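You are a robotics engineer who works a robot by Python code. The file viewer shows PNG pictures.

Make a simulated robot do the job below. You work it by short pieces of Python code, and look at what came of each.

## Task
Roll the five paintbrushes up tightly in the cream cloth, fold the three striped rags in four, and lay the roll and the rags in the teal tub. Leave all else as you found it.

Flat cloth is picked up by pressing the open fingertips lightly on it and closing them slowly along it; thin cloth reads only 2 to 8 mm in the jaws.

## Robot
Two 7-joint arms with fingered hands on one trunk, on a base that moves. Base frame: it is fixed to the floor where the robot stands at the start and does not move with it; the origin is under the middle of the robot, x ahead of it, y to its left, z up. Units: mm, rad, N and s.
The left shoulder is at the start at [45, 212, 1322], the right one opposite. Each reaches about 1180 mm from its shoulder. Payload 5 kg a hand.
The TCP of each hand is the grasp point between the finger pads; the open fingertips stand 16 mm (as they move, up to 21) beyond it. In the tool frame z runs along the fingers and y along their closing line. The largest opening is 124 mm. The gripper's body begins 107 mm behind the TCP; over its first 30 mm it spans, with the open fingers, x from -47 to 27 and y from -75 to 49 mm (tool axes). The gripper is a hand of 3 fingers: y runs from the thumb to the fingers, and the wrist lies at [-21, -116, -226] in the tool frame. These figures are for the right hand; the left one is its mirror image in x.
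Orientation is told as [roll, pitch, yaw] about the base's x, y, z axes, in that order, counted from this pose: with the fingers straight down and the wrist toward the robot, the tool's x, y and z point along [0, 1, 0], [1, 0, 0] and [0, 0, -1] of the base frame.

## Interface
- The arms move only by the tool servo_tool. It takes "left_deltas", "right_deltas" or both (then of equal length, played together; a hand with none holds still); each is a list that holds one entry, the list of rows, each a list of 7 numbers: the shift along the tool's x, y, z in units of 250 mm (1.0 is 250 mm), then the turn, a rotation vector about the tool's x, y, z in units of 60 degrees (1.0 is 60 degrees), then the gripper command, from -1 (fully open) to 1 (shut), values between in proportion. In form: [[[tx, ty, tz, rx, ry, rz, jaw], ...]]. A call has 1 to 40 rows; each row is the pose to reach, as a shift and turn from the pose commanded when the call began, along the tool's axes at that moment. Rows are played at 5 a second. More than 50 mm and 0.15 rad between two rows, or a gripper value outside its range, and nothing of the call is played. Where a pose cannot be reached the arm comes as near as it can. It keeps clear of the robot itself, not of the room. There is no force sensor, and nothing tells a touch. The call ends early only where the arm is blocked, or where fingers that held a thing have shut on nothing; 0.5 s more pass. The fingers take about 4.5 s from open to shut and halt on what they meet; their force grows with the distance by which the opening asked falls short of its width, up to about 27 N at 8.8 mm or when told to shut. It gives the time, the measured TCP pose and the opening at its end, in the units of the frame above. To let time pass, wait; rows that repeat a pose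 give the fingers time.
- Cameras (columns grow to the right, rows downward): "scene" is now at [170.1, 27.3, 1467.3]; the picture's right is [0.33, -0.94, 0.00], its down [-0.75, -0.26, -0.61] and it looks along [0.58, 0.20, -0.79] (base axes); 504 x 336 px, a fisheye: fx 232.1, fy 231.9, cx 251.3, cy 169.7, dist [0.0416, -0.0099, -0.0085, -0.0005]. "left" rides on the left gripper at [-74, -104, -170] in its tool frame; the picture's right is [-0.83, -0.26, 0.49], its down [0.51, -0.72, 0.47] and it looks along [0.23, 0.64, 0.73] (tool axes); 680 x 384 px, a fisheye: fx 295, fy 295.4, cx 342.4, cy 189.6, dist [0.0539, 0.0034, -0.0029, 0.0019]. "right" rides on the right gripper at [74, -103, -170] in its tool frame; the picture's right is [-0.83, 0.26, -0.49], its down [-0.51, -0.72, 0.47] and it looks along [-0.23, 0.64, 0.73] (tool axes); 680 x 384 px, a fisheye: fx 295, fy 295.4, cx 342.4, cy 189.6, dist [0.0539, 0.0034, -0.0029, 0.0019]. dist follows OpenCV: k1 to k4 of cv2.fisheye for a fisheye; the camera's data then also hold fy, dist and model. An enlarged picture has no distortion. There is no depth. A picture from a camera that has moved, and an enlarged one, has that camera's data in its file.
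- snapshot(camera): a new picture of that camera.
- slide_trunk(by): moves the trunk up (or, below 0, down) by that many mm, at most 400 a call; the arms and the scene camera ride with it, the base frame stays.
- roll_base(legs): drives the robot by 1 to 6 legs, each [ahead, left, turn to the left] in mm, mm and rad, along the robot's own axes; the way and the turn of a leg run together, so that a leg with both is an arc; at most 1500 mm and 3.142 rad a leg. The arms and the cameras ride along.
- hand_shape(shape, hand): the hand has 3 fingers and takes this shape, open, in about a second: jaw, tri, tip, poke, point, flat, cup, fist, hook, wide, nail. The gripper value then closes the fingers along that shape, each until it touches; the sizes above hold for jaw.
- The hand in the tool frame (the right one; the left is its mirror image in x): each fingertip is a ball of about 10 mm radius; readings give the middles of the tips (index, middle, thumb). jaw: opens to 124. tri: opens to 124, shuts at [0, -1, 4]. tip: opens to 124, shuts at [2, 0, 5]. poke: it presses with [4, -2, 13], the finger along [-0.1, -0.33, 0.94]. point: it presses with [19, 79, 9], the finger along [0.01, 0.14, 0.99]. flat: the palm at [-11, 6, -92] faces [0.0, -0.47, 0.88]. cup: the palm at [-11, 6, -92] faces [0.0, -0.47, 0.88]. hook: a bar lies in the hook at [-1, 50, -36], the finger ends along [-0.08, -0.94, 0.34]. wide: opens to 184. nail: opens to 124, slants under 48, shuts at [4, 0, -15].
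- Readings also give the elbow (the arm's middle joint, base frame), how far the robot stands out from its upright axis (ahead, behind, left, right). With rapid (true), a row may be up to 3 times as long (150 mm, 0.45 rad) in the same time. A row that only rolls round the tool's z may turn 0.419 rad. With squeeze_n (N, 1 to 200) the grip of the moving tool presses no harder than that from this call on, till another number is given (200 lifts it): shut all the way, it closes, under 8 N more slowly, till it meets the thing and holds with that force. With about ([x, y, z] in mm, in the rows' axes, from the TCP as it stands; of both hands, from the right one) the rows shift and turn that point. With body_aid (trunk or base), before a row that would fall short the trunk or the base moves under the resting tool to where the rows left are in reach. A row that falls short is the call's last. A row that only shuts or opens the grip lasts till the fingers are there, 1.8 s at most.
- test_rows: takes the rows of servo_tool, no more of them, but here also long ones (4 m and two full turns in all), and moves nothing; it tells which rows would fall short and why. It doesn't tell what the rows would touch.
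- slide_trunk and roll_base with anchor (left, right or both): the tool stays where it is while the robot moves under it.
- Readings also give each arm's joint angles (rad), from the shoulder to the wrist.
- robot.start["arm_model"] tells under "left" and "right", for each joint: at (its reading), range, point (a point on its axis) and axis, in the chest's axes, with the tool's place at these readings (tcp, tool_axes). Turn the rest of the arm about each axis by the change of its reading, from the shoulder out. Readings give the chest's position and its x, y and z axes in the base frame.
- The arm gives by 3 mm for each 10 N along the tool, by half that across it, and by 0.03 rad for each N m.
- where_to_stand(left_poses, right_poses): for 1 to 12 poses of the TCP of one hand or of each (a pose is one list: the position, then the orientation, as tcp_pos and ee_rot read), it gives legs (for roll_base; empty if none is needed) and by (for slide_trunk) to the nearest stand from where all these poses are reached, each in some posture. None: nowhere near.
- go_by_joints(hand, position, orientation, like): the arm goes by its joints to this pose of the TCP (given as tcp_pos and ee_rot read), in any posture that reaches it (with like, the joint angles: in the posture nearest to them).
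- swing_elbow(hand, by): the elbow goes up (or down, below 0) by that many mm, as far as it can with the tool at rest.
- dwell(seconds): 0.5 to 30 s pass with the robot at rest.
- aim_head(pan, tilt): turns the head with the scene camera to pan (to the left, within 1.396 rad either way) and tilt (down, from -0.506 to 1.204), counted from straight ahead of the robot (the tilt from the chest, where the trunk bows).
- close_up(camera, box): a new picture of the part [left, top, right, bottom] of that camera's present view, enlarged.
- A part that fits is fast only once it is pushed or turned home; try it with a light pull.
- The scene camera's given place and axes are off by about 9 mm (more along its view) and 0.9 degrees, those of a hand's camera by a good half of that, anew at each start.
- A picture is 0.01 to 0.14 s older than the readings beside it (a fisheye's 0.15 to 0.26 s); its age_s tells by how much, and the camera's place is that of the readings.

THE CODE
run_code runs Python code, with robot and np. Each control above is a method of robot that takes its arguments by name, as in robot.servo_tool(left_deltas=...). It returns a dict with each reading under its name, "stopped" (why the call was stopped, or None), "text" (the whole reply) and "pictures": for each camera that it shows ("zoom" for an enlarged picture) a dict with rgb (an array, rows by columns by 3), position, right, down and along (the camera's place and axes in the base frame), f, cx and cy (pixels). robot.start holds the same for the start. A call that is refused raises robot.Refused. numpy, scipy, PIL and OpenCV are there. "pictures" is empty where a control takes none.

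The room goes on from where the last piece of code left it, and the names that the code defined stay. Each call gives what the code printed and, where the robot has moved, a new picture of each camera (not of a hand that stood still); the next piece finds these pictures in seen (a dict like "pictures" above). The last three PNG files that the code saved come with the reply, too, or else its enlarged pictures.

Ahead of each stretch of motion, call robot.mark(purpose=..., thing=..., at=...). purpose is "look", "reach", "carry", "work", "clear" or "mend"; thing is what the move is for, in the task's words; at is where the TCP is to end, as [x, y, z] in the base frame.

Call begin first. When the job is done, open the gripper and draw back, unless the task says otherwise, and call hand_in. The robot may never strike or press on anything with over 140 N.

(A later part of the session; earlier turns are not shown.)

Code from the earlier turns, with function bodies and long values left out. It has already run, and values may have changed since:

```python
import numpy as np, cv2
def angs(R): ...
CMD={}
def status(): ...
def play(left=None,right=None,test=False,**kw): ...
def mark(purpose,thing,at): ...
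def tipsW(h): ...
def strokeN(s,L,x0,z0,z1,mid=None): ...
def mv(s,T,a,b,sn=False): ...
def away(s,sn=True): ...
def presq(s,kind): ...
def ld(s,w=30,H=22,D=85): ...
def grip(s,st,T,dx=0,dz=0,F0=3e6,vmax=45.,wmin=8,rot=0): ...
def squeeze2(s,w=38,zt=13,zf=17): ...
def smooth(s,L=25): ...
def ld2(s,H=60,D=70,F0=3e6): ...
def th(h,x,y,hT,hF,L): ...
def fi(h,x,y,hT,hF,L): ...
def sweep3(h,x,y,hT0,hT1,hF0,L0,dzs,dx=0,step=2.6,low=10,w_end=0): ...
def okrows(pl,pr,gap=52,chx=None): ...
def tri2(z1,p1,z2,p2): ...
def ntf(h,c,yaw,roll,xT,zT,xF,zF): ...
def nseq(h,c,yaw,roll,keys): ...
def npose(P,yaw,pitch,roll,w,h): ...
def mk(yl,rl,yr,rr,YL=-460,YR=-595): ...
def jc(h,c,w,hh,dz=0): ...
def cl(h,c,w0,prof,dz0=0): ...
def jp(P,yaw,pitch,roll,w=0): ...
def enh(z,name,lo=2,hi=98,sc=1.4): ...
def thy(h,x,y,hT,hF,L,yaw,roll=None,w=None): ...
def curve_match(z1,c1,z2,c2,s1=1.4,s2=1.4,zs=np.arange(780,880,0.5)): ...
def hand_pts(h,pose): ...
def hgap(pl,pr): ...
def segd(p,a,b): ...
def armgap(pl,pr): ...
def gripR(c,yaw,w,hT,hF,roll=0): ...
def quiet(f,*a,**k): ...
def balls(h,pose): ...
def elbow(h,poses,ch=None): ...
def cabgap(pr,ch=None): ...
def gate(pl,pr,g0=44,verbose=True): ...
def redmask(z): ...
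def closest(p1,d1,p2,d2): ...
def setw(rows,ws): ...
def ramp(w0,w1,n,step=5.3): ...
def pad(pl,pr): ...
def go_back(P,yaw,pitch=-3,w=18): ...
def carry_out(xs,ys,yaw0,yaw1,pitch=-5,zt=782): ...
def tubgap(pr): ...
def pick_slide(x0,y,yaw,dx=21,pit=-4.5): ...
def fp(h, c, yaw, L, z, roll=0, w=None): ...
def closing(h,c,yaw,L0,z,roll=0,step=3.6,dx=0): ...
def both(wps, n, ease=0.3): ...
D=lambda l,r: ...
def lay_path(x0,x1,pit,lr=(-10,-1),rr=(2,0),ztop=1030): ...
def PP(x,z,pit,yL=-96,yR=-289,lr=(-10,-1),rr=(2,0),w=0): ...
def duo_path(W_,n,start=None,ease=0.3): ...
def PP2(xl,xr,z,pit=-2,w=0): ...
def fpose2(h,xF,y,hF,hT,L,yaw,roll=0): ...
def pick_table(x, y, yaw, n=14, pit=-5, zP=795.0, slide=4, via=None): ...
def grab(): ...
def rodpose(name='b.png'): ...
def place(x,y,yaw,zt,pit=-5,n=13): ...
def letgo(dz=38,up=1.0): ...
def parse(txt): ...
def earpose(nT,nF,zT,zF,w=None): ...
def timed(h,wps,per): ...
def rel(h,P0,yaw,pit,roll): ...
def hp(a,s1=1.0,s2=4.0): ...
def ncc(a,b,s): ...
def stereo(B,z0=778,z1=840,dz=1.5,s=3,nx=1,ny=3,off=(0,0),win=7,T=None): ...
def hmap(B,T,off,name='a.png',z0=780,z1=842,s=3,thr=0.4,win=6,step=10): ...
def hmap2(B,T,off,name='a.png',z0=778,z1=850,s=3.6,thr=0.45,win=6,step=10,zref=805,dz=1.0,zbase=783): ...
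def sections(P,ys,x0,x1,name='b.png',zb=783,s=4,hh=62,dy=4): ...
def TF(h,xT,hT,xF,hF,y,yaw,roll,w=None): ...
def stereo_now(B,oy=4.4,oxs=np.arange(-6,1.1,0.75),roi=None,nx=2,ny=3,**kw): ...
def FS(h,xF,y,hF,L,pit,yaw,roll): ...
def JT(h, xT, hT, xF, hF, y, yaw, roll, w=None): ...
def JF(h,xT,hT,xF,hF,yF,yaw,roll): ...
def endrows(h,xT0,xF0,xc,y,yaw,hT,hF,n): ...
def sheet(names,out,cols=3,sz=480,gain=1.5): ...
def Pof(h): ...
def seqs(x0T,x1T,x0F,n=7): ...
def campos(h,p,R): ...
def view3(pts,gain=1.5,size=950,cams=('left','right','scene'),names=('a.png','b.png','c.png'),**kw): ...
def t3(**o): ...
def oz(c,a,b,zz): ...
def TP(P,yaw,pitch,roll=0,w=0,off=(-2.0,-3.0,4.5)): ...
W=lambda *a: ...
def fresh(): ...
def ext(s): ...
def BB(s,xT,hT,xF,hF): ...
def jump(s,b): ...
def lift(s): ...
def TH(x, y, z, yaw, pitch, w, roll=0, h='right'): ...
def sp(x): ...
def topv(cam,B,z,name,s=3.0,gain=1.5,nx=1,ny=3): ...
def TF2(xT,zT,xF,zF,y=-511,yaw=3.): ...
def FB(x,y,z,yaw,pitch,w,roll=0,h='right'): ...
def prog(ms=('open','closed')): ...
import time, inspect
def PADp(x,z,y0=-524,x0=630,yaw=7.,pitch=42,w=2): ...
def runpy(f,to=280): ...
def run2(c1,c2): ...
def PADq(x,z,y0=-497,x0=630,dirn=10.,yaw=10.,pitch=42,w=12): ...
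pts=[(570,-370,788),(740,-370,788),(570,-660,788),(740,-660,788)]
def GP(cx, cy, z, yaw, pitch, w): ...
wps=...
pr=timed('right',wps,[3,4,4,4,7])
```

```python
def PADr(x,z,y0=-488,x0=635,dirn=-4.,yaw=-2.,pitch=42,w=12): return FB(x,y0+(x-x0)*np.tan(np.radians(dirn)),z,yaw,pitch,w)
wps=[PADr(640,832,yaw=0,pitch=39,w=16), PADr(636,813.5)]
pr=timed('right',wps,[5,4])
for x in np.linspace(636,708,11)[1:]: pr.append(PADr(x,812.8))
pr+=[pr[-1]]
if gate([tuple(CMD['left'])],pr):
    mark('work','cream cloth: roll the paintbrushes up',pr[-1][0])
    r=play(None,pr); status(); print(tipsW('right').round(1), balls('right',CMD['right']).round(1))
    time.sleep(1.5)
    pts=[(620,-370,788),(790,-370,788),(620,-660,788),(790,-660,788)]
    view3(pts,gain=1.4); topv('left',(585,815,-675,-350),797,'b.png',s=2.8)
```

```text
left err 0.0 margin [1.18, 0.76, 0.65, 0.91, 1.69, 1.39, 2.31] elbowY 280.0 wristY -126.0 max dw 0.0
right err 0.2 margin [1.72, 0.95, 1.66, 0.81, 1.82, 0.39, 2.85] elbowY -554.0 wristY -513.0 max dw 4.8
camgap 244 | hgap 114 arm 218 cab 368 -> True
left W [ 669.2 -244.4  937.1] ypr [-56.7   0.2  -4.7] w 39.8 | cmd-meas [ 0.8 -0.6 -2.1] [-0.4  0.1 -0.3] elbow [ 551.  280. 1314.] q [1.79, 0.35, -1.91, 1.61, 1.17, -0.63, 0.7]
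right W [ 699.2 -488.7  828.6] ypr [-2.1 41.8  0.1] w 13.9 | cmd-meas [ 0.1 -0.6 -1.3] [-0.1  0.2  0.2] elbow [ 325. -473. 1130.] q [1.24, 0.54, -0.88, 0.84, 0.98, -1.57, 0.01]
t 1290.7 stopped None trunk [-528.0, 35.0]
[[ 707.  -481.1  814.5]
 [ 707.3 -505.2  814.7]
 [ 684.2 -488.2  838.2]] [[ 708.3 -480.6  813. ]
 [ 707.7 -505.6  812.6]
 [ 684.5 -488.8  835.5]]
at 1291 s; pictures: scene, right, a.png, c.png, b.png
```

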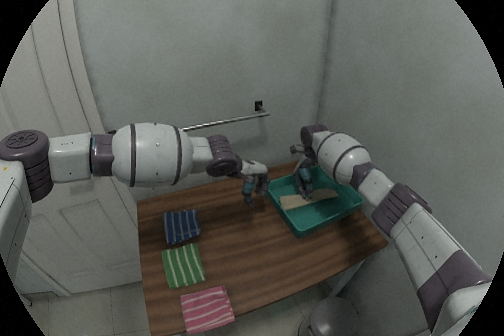

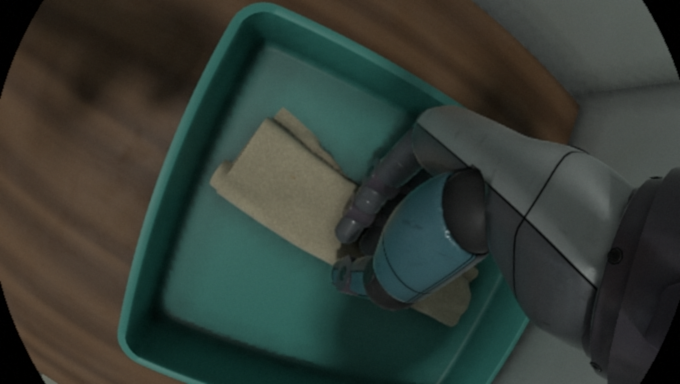

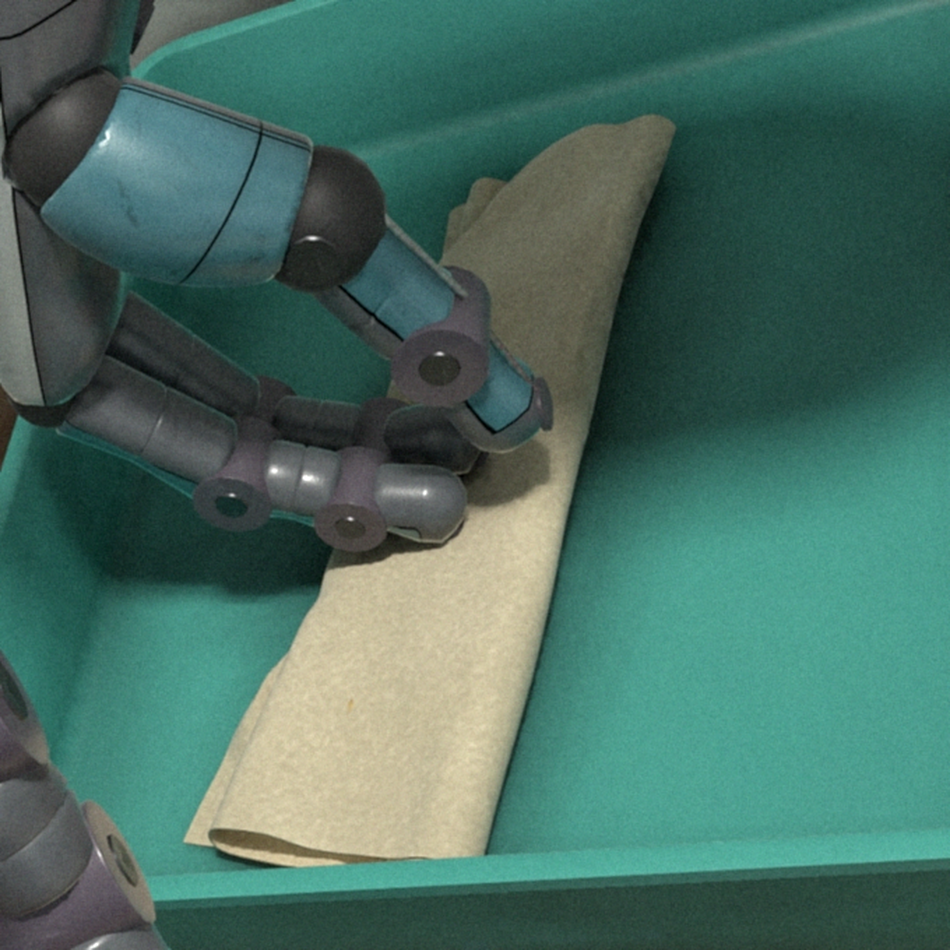

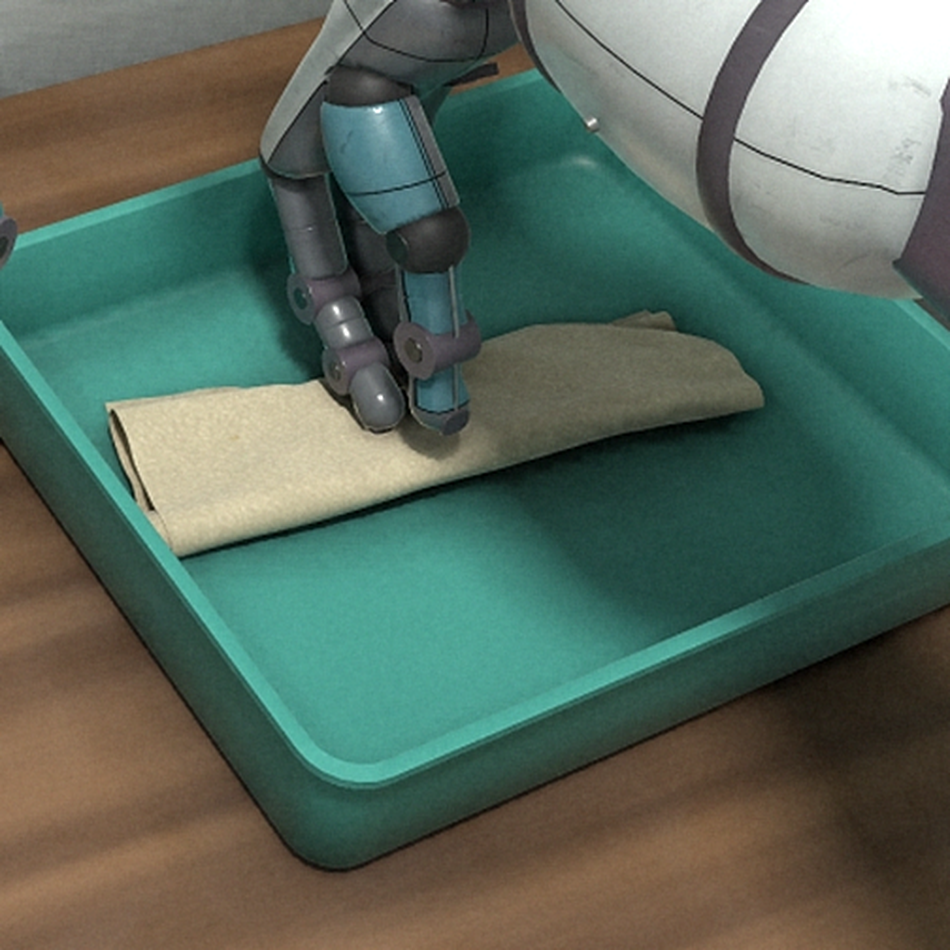

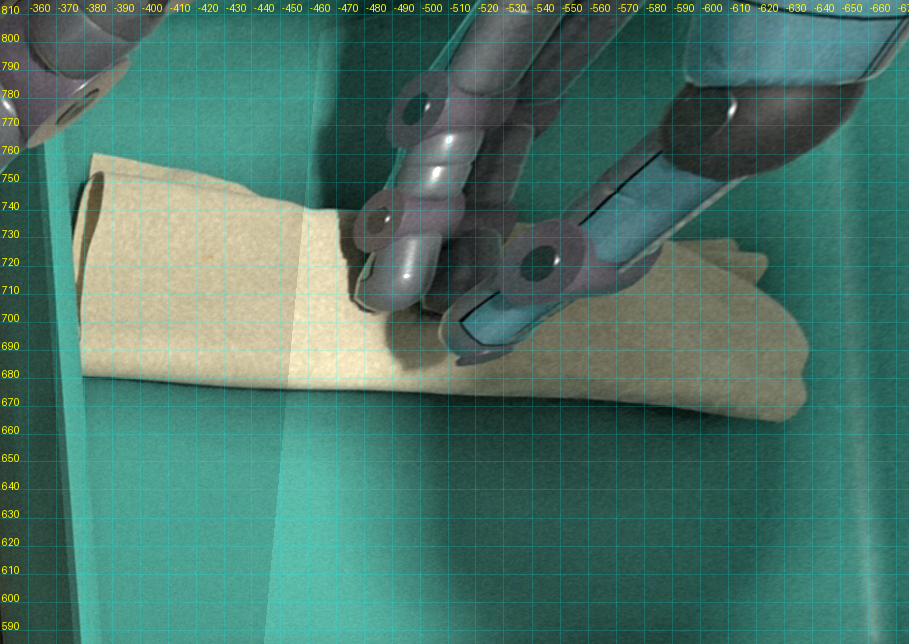

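```python
def PADs(x,z,y0=-497,x0=685,dirn=-3.,yaw=-2.,pitch=42,w=12): return FB(x,y0+(x-x0)*np.tan(np.radians(dirn)),z,yaw,pitch,w)
wps=[PADs(704,824), PADs(687,824), PADs(683,812.5)]
pr=timed('right',wps,[2,2,3])
for x in np.linspace(683,738,10)[1:]: pr.append(PADs(x,812.3,pitch=42-3*max(0,x-720)/18))
pr+=[pr[-1]]
if gate([tuple(CMD['left'])],pr):
    mark('work','cream cloth: roll the paintbrushes up',pr[-1][0])
    r=play(None,pr); status(); print(tipsW('right').round(1), balls('right',CMD['right']).round(1))
    time.sleep(1.5)
    pts=[(660,-370,788),(820,-370,788),(660,-660,788),(820,-660,788)]
    view3(pts,gain=1.4); topv('left',(615,845,-675,-350),797,'b.png',s=2.8)
```

```text
left err 0.0 margin [1.18, 0.75, 0.65, 0.91, 1.69, 1.39, 2.31] elbowY 279.0 wristY -126.0 max dw 0.0
right err 0.3 margin [1.68, 0.89, 1.68, 0.68, 1.87, 0.4, 2.94] elbowY -497.0 wristY -519.0 max dw 0.0
camgap 286 | hgap 126 arm 219 cab 425 -> True
left W [ 669.4 -244.5  936.9] ypr [-56.7   0.2  -4.8] w 39.8 | cmd-meas [ 0.6 -0.5 -1.9] [-0.3  0.  -0.3] elbow [ 551.  279. 1314.] q [1.78, 0.35, -1.91, 1.61, 1.17, -0.63, 0.7]
right W [ 729.2 -496.   827.1] ypr [-2.4 38.8 -0.1] w 13.9 | cmd-meas [-0.6  0.1 -0.8] [0.1 0.2 0.3] elbow [ 347. -456. 1142.] q [1.29, 0.49, -0.89, 0.72, 0.97, -1.5, -0.04]
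t 1294.7 stopped None trunk [-528.0, 35.0]
[[ 737.7 -488.6  813.4]
 [ 738.8 -510.9  812.4]
 [ 713.8 -495.5  835.9]] [[ 738.2 -487.3  812.5]
 [ 737.8 -512.3  812.1]
 [ 713.3 -495.4  833.7]]
at 1295 s; pictures: scene, right, a.png, c.png, b.png
```

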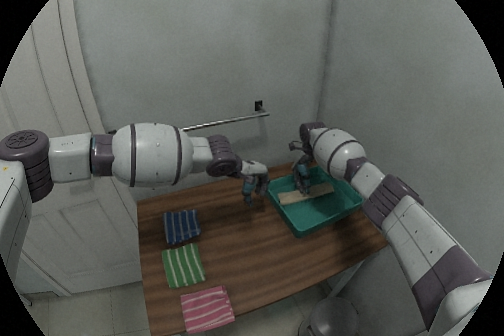

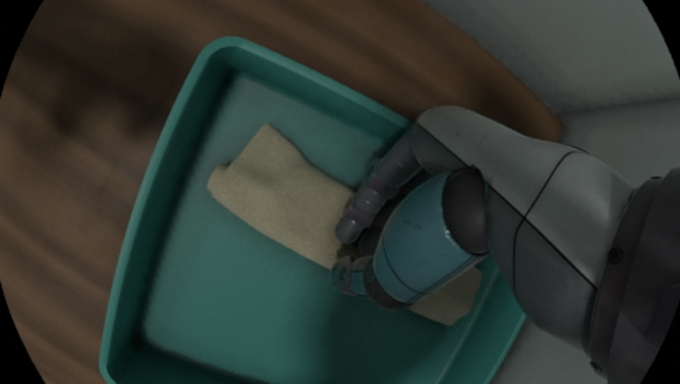

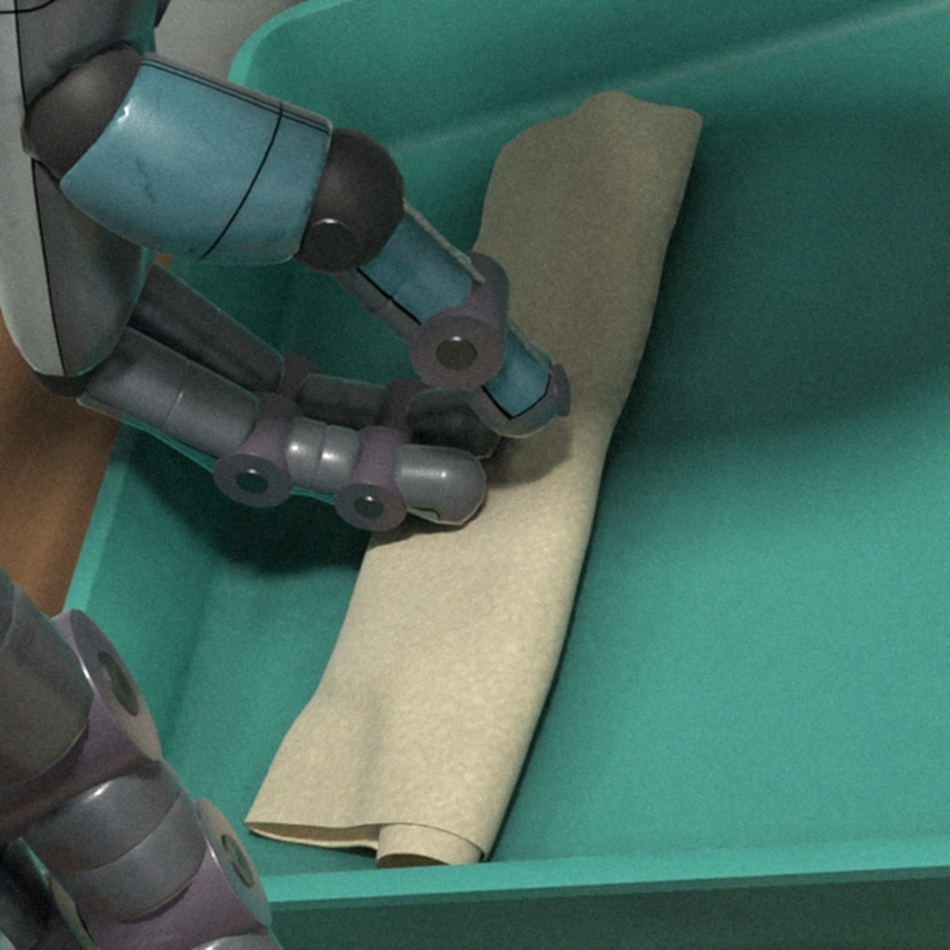

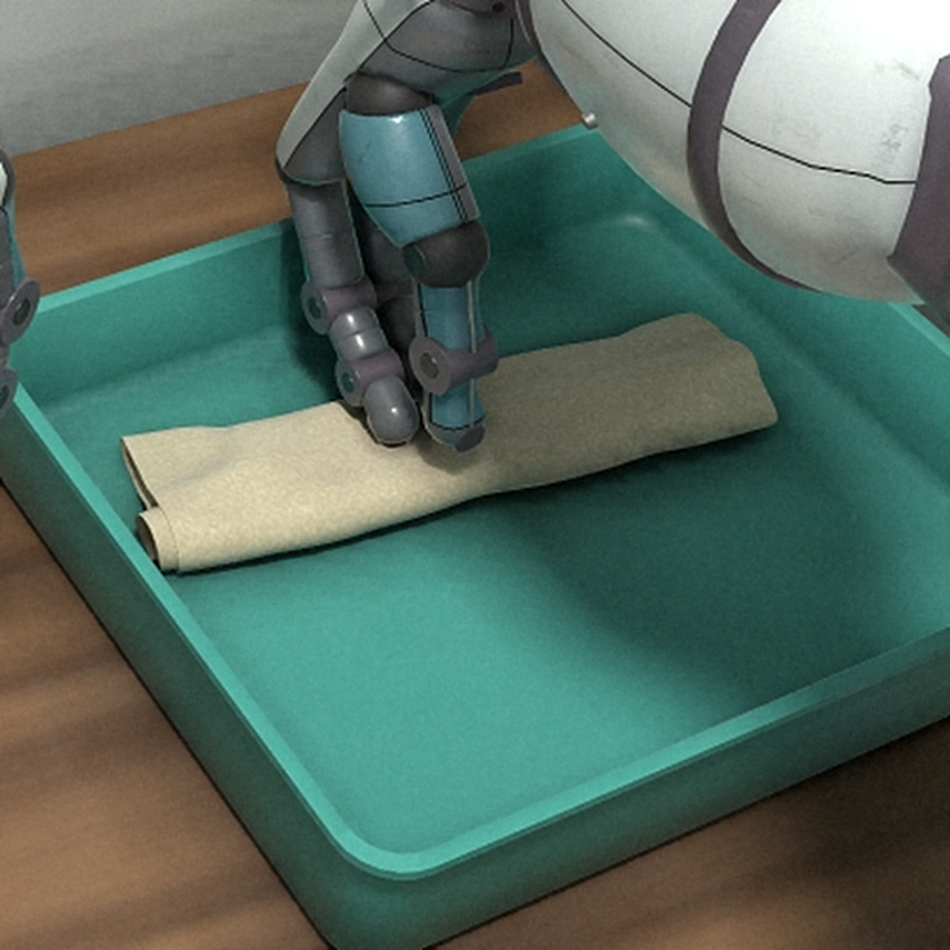

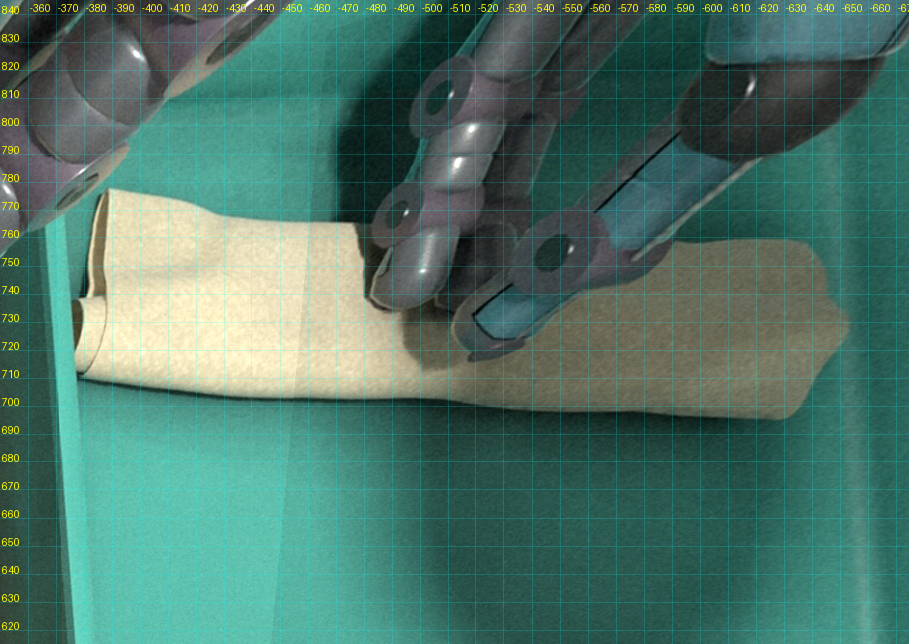

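```python
topv('right',(690,880,-700,-320),838,'a.png',s=2.5,gain=1.8)
topv('left',(690,880,-700,-320),838,'b.png',s=2.5,gain=1.8)
topv('scene',(520,880,-720,-300),838,'c.png',s=2.2,gain=1.5)
```

```text
at 1295 s; pictures: a.png, b.png, c.png
```

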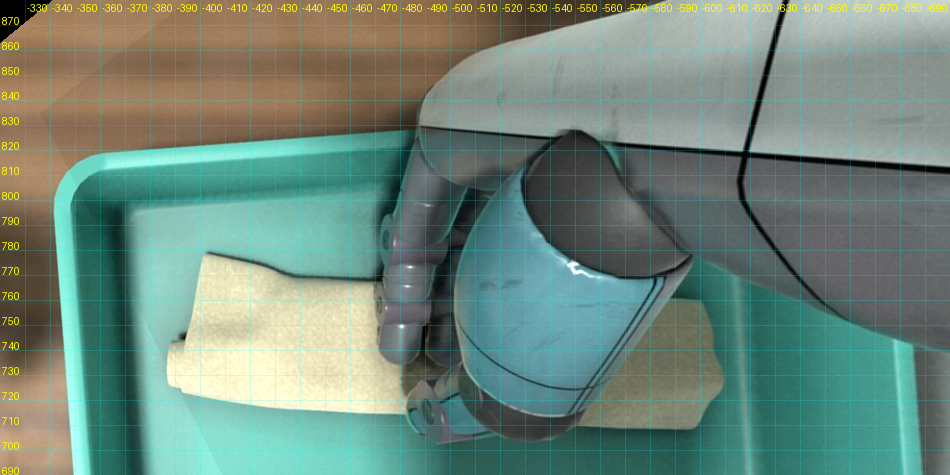

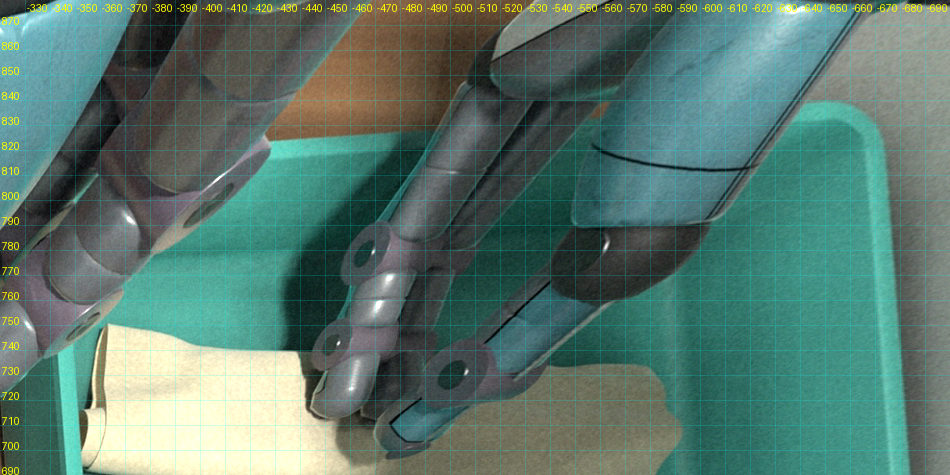

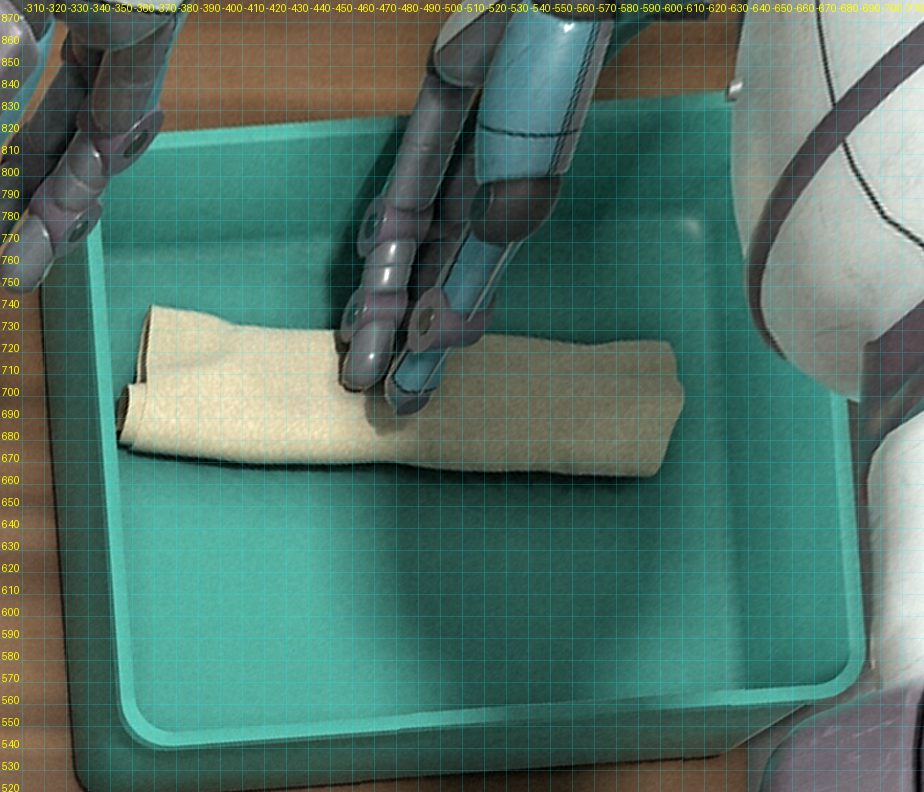

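```python
for pit,w in [(-22,120),(-28,92),(-36,68)]:
    wps=[FB(728,-502,848,0,24,14+(w-14)*0.3), TH(690,-505,846,3,-6,14+(w-14)*0.7), TH(686,-506,801,4,pit,w)]
    n=int(np.ceil((w-14)/5.2)); per=[max(4,round(n*0.3)),max(5,round(n*0.4)+1),max(6,round(n*0.3)+1)]
    pr=timed('right',wps,per)
    for x in np.linspace(686,792,14)[1:]: pr.append(TH(x,-506+(x-686)*0.07,800.6,4,pit,w))
    print(pit,w,len(pr),[balls('right',p).round().tolist() for p in (pr[sum(per)-1],pr[-1])]); gate([tuple(CMD['left'])],pr); print('tubgap',tubgap(pr))
    print([np.round(balls('right',p)[:2].mean(0)[[0,2]]).tolist() for p in pr[:sum(per)]])
```

```text
-22 120 35 [[[816.0, -488.0, 853.0], [818.0, -513.0, 853.0], [686.0, -506.0, 801.0]], [[922.0, -480.0, 852.0], [924.0, -505.0, 852.0], [792.0, -499.0, 801.0]]]
left err 0.0 margin [1.19, 0.76, 0.65, 0.91, 1.69, 1.39, 2.31] elbowY 280.0 wristY -126.0 max dw 0.0
right err 0.3 margin [1.72, 0.95, 1.69, 0.81, 1.85, 0.51, 2.87] elbowY -561.0 wristY -536.0 max dw 5.6
camgap 257 | hgap 133 arm 227 cab 253 -> True
tubgap 99
[[734.0, 819.0], [730.0, 826.0], [727.0, 832.0], [726.0, 838.0], [726.0, 844.0], [728.0, 848.0], [732.0, 851.0], [738.0, 854.0], [746.0, 856.0], [755.0, 857.0], [764.0, 857.0], [774.0, 857.0], [783.0, 857.0], [791.0, 857.0], [798.0, 856.0], [804.0, 856.0], [808.0, 855.0], [812.0, 854.0], [814.0, 854.0], [815.0, 853.0], [816.0, 853.0], [817.0, 853.0]]
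-28 92 30 [[[785.0, -490.0, 853.0], [787.0, -515.0, 853.0], [686.0, -506.0, 801.0]], [[891.0, -483.0, 853.0], [893.0, -508.0, 853.0], [792.0, -499.0, 801.0]]]
left err 0.0 margin [1.19, 0.76, 0.65, 0.91, 1.69, 1.39, 2.31] elbowY 280.0 wristY -126.0 max dw 0.0
right err 0.2 margin [1.73, 0.97, 1.69, 0.86, 1.87, 0.52, 2.87] elbowY -565.0 wristY -538.0 max dw 6.4
camgap 257 | hgap 134 arm 230 cab 230 -> True
tubgap 78
[[733.0, 822.0], [729.0, 832.0], [727.0, 841.0], [728.0, 848.0], [731.0, 853.0], [737.0, 856.0], [745.0, 857.0], [754.0, 857.0], [763.0, 857.0], [772.0, 855.0], [779.0, 854.0], [784.0, 853.0], [787.0, 853.0], [788.0, 853.0], [788.0, 852.0], [787.0, 853.0], [786.0, 853.0]]
-36 68 28 [[[757.0, -492.0, 852.0], [760.0, -517.0, 853.0], [686.0, -506.0, 801.0]], [[863.0, -485.0, 852.0], [866.0, -509.0, 852.0], [792.0, -499.0, 801.0]]]
left err 0.0 margin [1.19, 0.76, 0.65, 0.91, 1.69, 1.39, 2.31] elbowY 280.0 wristY -126.0 max dw 0.0
right err 0.2 margin [1.69, 0.97, 1.69, 0.85, 1.87, 0.52, 2.83] elbowY -570.0 wristY -541.0 max dw 4.6
camgap 259 | hgap 134 arm 230 cab 203 -> True
tubgap 48
[[733.0, 823.0], [729.0, 833.0], [727.0, 842.0], [728.0, 848.0], [732.0, 852.0], [739.0, 853.0], [748.0, 854.0], [756.0, 853.0], [762.0, 853.0], [766.0, 852.0], [767.0, 852.0], [767.0, 852.0], [765.0, 852.0], [762.0, 852.0], [758.0, 852.0]]
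at 1295 s; pictures: none, as the robot has not moved
```

```python
pit,w=-29,92
wps=[FB(728,-502,848,0,24,35), TH(690,-505,846,3,-6,66), TH(686,-506,801,4,pit,w)]
pr=timed('right',wps,[4,6,6])
for x in np.r_[np.linspace(686,746,8)[1:],751,756,760,764,767]: pr.append(TH(x,-506+(x-686)*0.07,800.6,4,pit,w))
pr+=[pr[-1]]
if gate([tuple(CMD['left'])],pr):
    mark('work','cream cloth roll: press it tight against the tub wall',pr[-1][0])
    r=play(None,pr); status(); print(tipsW('right').round(1), balls('right',CMD['right']).round(1))
    time.sleep(1.5)
    pts=[(730,-365,788),(830,-365,810),(730,-660,788),(840,-660,810)]
    view3(pts,gain=1.4)
```

```text
left err 0.0 margin [1.19, 0.76, 0.65, 0.91, 1.69, 1.39, 2.31] elbowY 280.0 wristY -126.0 max dw 0.0
right err 0.2 margin [1.73, 0.97, 1.69, 0.86, 1.87, 0.52, 2.87] elbowY -566.0 wristY -539.0 max dw 5.8
camgap 258 | hgap 134 arm 230 cab 227 -> True
left W [ 670.1 -244.2  936.5] ypr [-56.7   0.2  -4.8] w 39.8 | cmd-meas [-0.1 -0.8 -1.5] [-0.3  0.  -0.3] elbow [ 551.  279. 1314.] q [1.78, 0.35, -1.91, 1.6, 1.17, -0.63, 0.7]
right W [ 814.3 -496.4  831.2] ypr [  4.1 -28.8   0.1] w 90.1 | cmd-meas [-0.2 -0.6  0.7] [-0.1 -0.2 -0.2] elbow [ 172. -537. 1060.] q [0.85, 0.76, -0.73, 1.25, 0.93, -0.27, 0.01]
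t 1301.3 stopped None trunk [-528.0, 35.0]
[[ 864.9 -484.8  854.1]
 [ 866.3 -509.4  853.7]
 [ 765.9 -499.8  800.7]] [[ 865.  -484.5  854.3]
 [ 867.2 -509.4  854.5]
 [ 767.  -500.3  800.6]]
at 1301 s; pictures: scene, right, a.png, b.png, c.png
```

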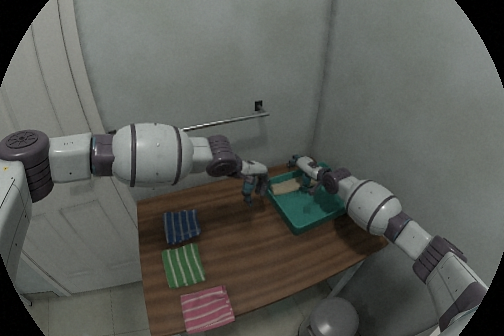

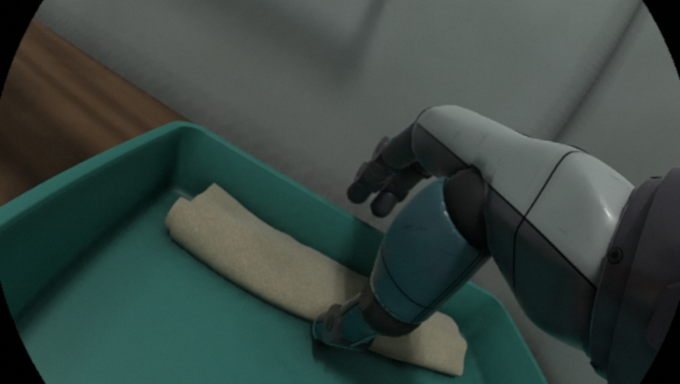

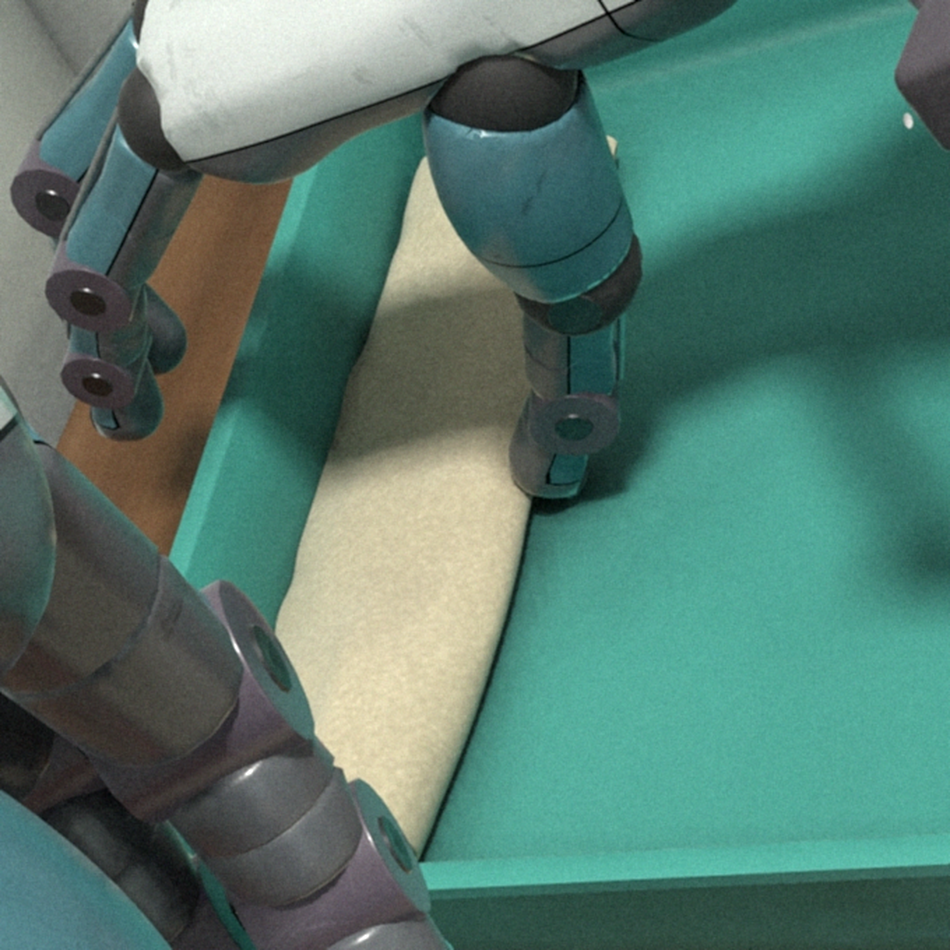

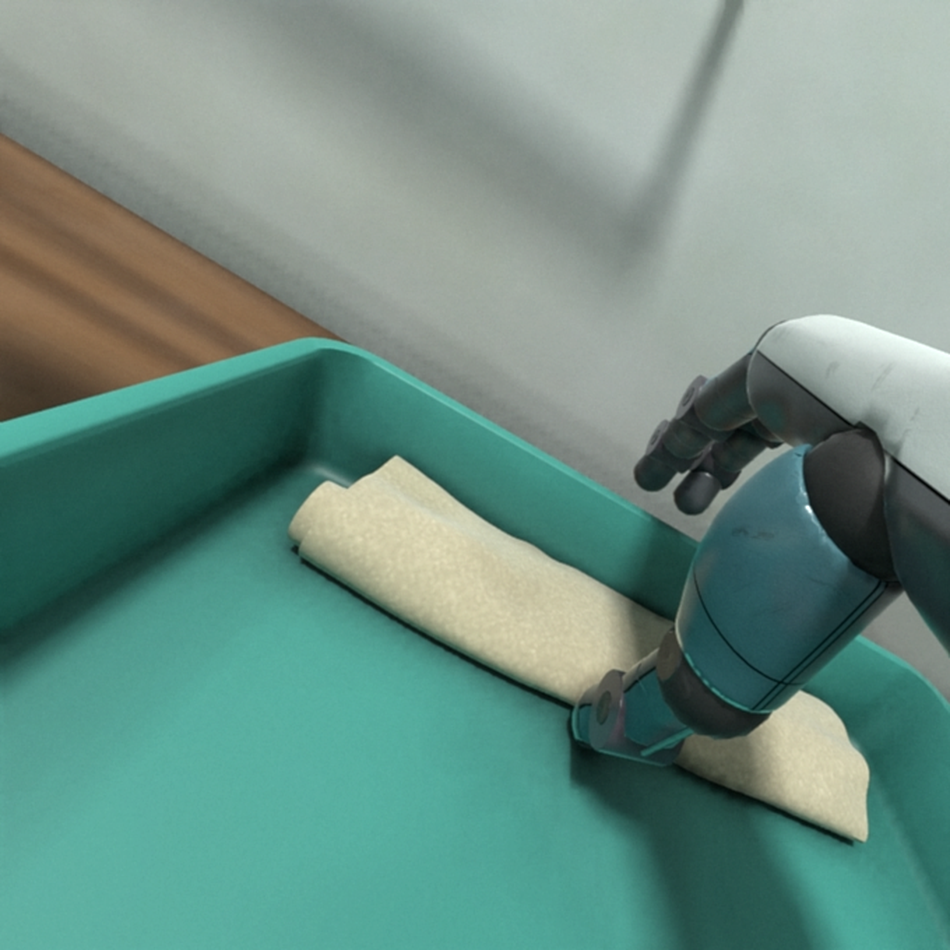

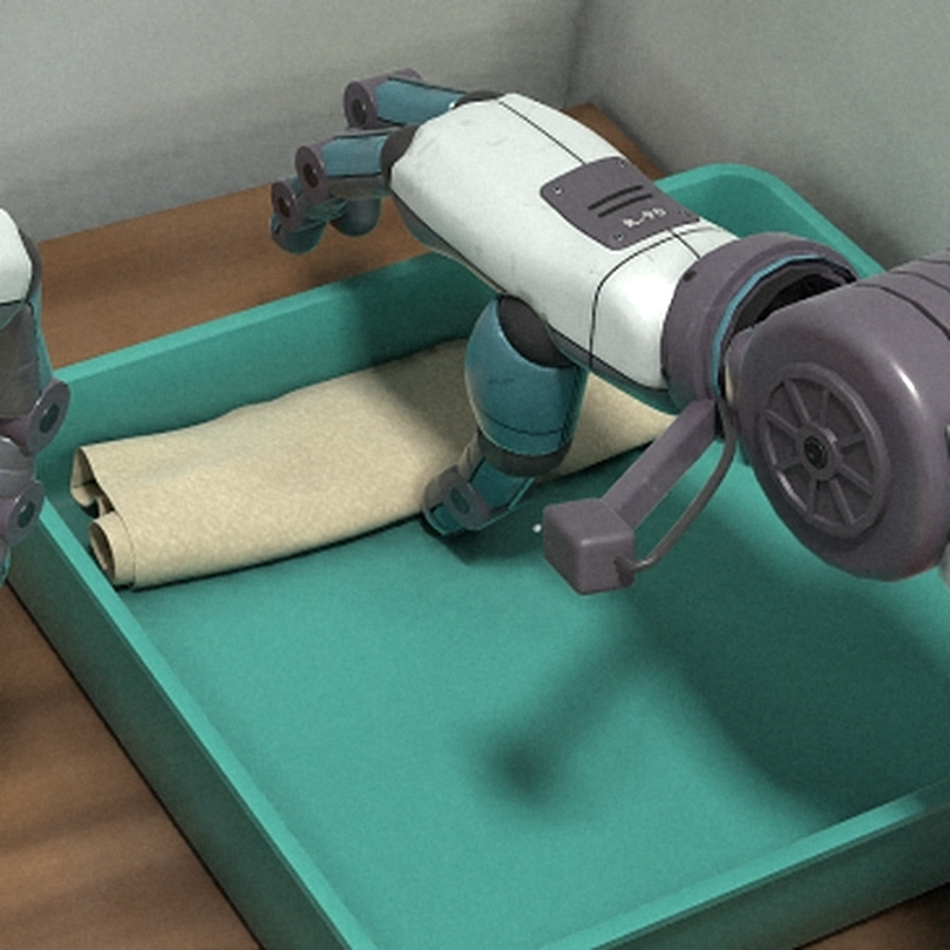

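```python
topv('right',(720,880,-700,-320),838,'a.png',s=2.5,gain=1.8)
topv('right',(720,880,-700,-320),803,'b.png',s=2.5,gain=1.6)
topv('left',(720,880,-700,-320),803,'c.png',s=2.5,gain=1.5)
```

```text
at 1301 s; pictures: a.png, b.png, c.png
```

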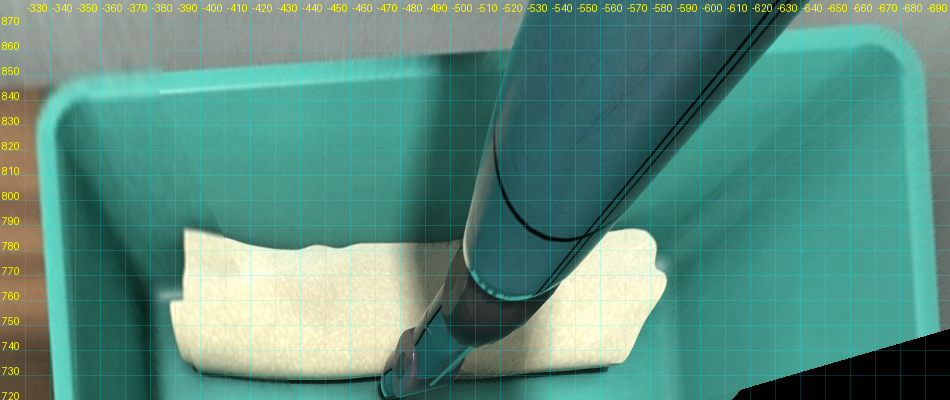

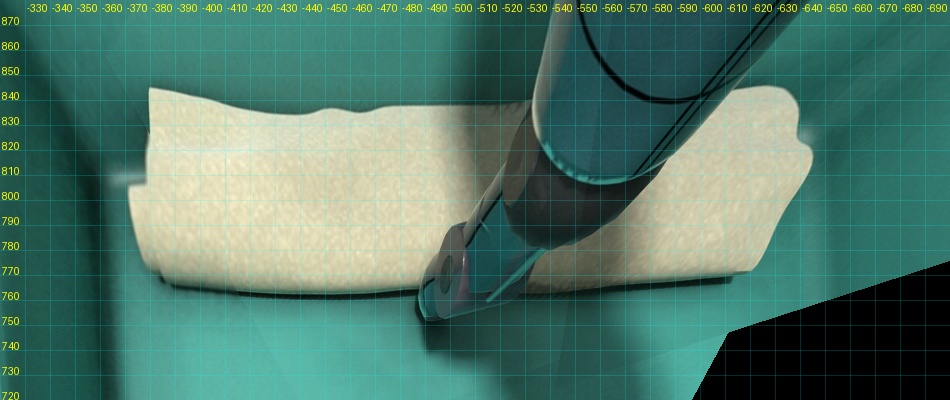

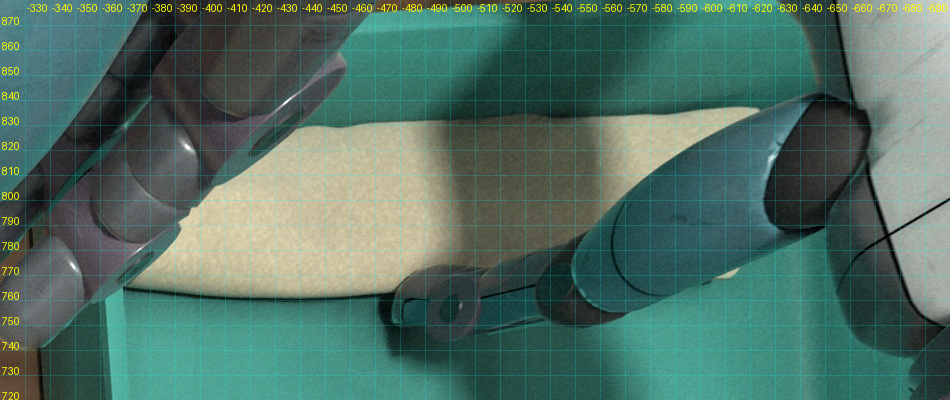

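```python
topv('scene',(520,880,-720,-300),838,'c.png',s=2.2,gain=1.5)
B=(740,850,-650,-375)
T,Pc=stereo_now(B,oy=4.2,oxs=np.arange(-6,1.1,0.5),s=3.2)
sections(Pc,[-400,-425,-450,-470,-490,-560,-590,-615],740,860)
```

```text
[[565.0, -188.0, 1115.0], [638.0, -432.0, 930.0]]
[(0.579, -6.0), (0.571, -5.5), (0.557, -5.0), (0.541, -4.5), (0.544, -4.0), (0.574, -3.5), (0.606, -3.0), (0.605, -2.5), (0.6, -2.0), (0.603, -1.5), (0.608, -1.0), (0.591, -0.5), (0.584, 0.0), (0.585, 0.5), (0.581, 1.0)]
at 1301 s; pictures: c.png, a.png, b.png
```

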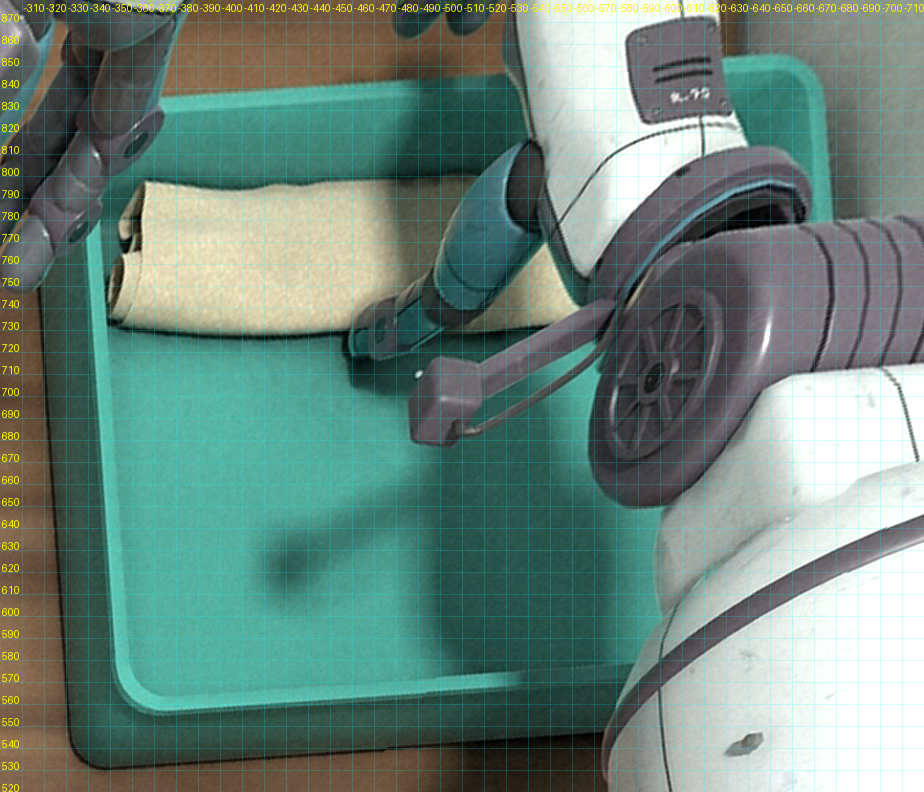

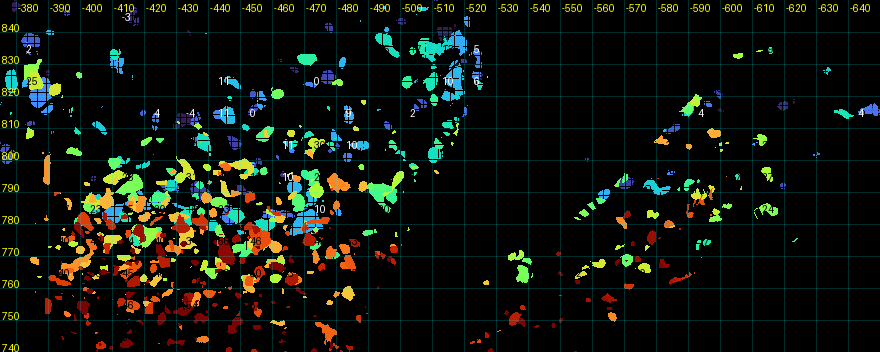

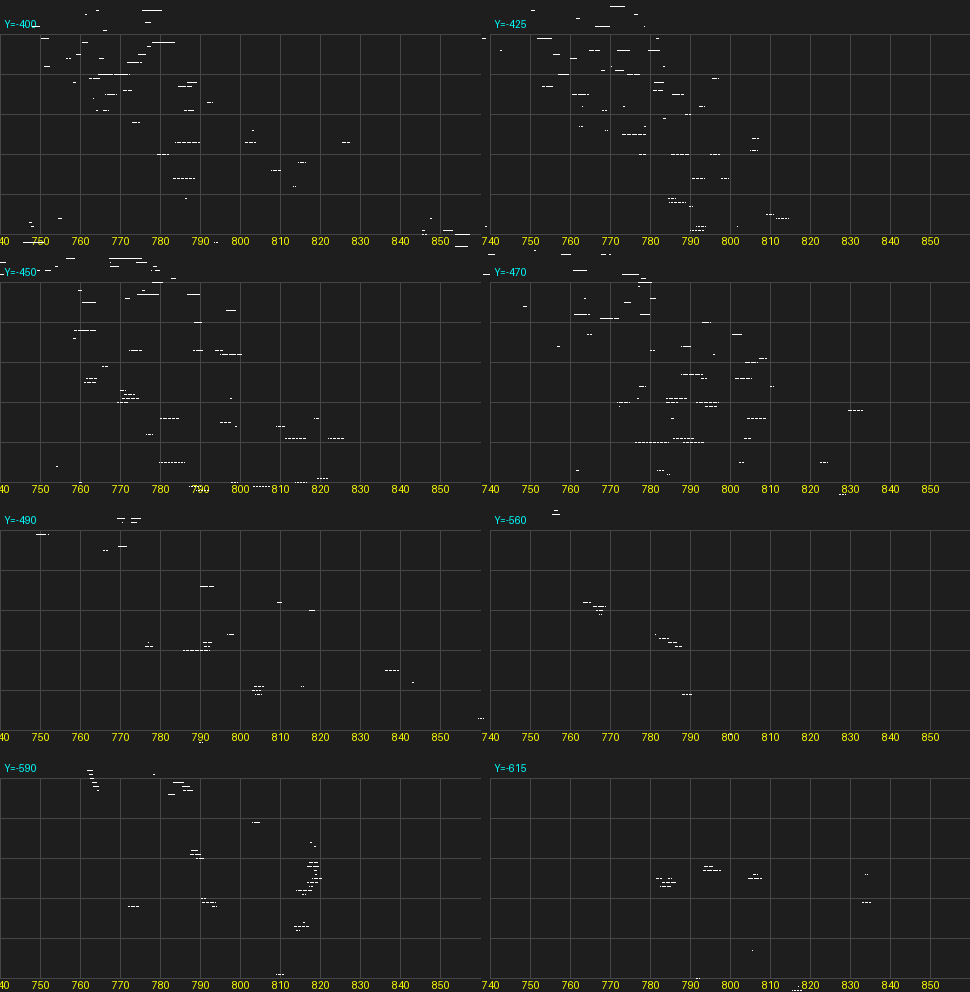

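```python
open('w5.py','w').write('''
import os; os.environ['OMP_NUM_THREADS']='1'; os.environ['OPENBLAS_NUM_THREADS']='1'
from w3 import *
XW=857.
def K(s,x,h): return J(s,XW-np.asarray(x,float),h,100,200)
def stroke(s,pts,snap=(),v=45,back=(10,6)):
    W=[K(s,x,h) for x,h in pts]
    s.setf(K(s,pts[0][0]+8,np.asarray(pts[0][1])+3)); s.run(0.15,W[0])
    for k in range(1,len(W)):
        d=np.linalg.norm(W[k]-W[k-1],axis=-1).max(); s.run(d/v,W[k])
        if k in snap: s.snap()
    s.run(0.2,K(s,np.asarray(pts[-1][0])+back[0],np.asarray(pts[-1][1])+back[1])); s.setf(FAR); s.run(0.3); s.snap()
if __name__=='__main__':
    s=spiral(PARS,857-69,138); m0=metrics(s)
    if sys.argv[1]=='1':
        stroke(s,[(80,12),(72,12),(69,20),(61,28),(50,31)],(2,4))
        stroke(s,[(76,12),(61,12),(58,20),(50,28),(41,31)],(1,2,4))
        stroke(s,[(70,12),(50,12)],(1,))
    else:
        stroke(s,[(80,12),(72,12),(69,19),(61,26),(52,28),(46,28),(42,27)],(2,4,6))
        stroke(s,[(76,12),(56,12),(50,14)],(1,2))
    drawf(s,sys.argv[2],775,865,hh=55,sc=1.65); print(sys.argv[1],np.c_[m0[:,[0,2,4]],metrics(s)[:,[0,2,3,4]]].round(2))
''')
run2('w5.py 1','w5.py 2')
```

```text
2 [[  1.53  66.79 153.04   1.63  56.82  27.02 143.8 ]
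 [  1.53  66.65 152.77   1.32  52.47  35.86 141.07]
 [  1.53  67.   153.19   1.17  68.72  31.14 169.01]
 [  1.53  66.71 152.77   1.54  59.16  27.53 149.08]]
1 [[  1.53  66.79 153.04   1.63  52.39  27.1  136.34]
 [  1.53  66.65 152.77   1.52  50.75  30.01 141.39]
 [  1.53  67.   153.19   1.51  76.    28.52 176.32]
 [  1.53  66.71 152.77   1.54  56.62  27.16 145.06]]
  10
at 1301 s; pictures: a.png, b.png
```

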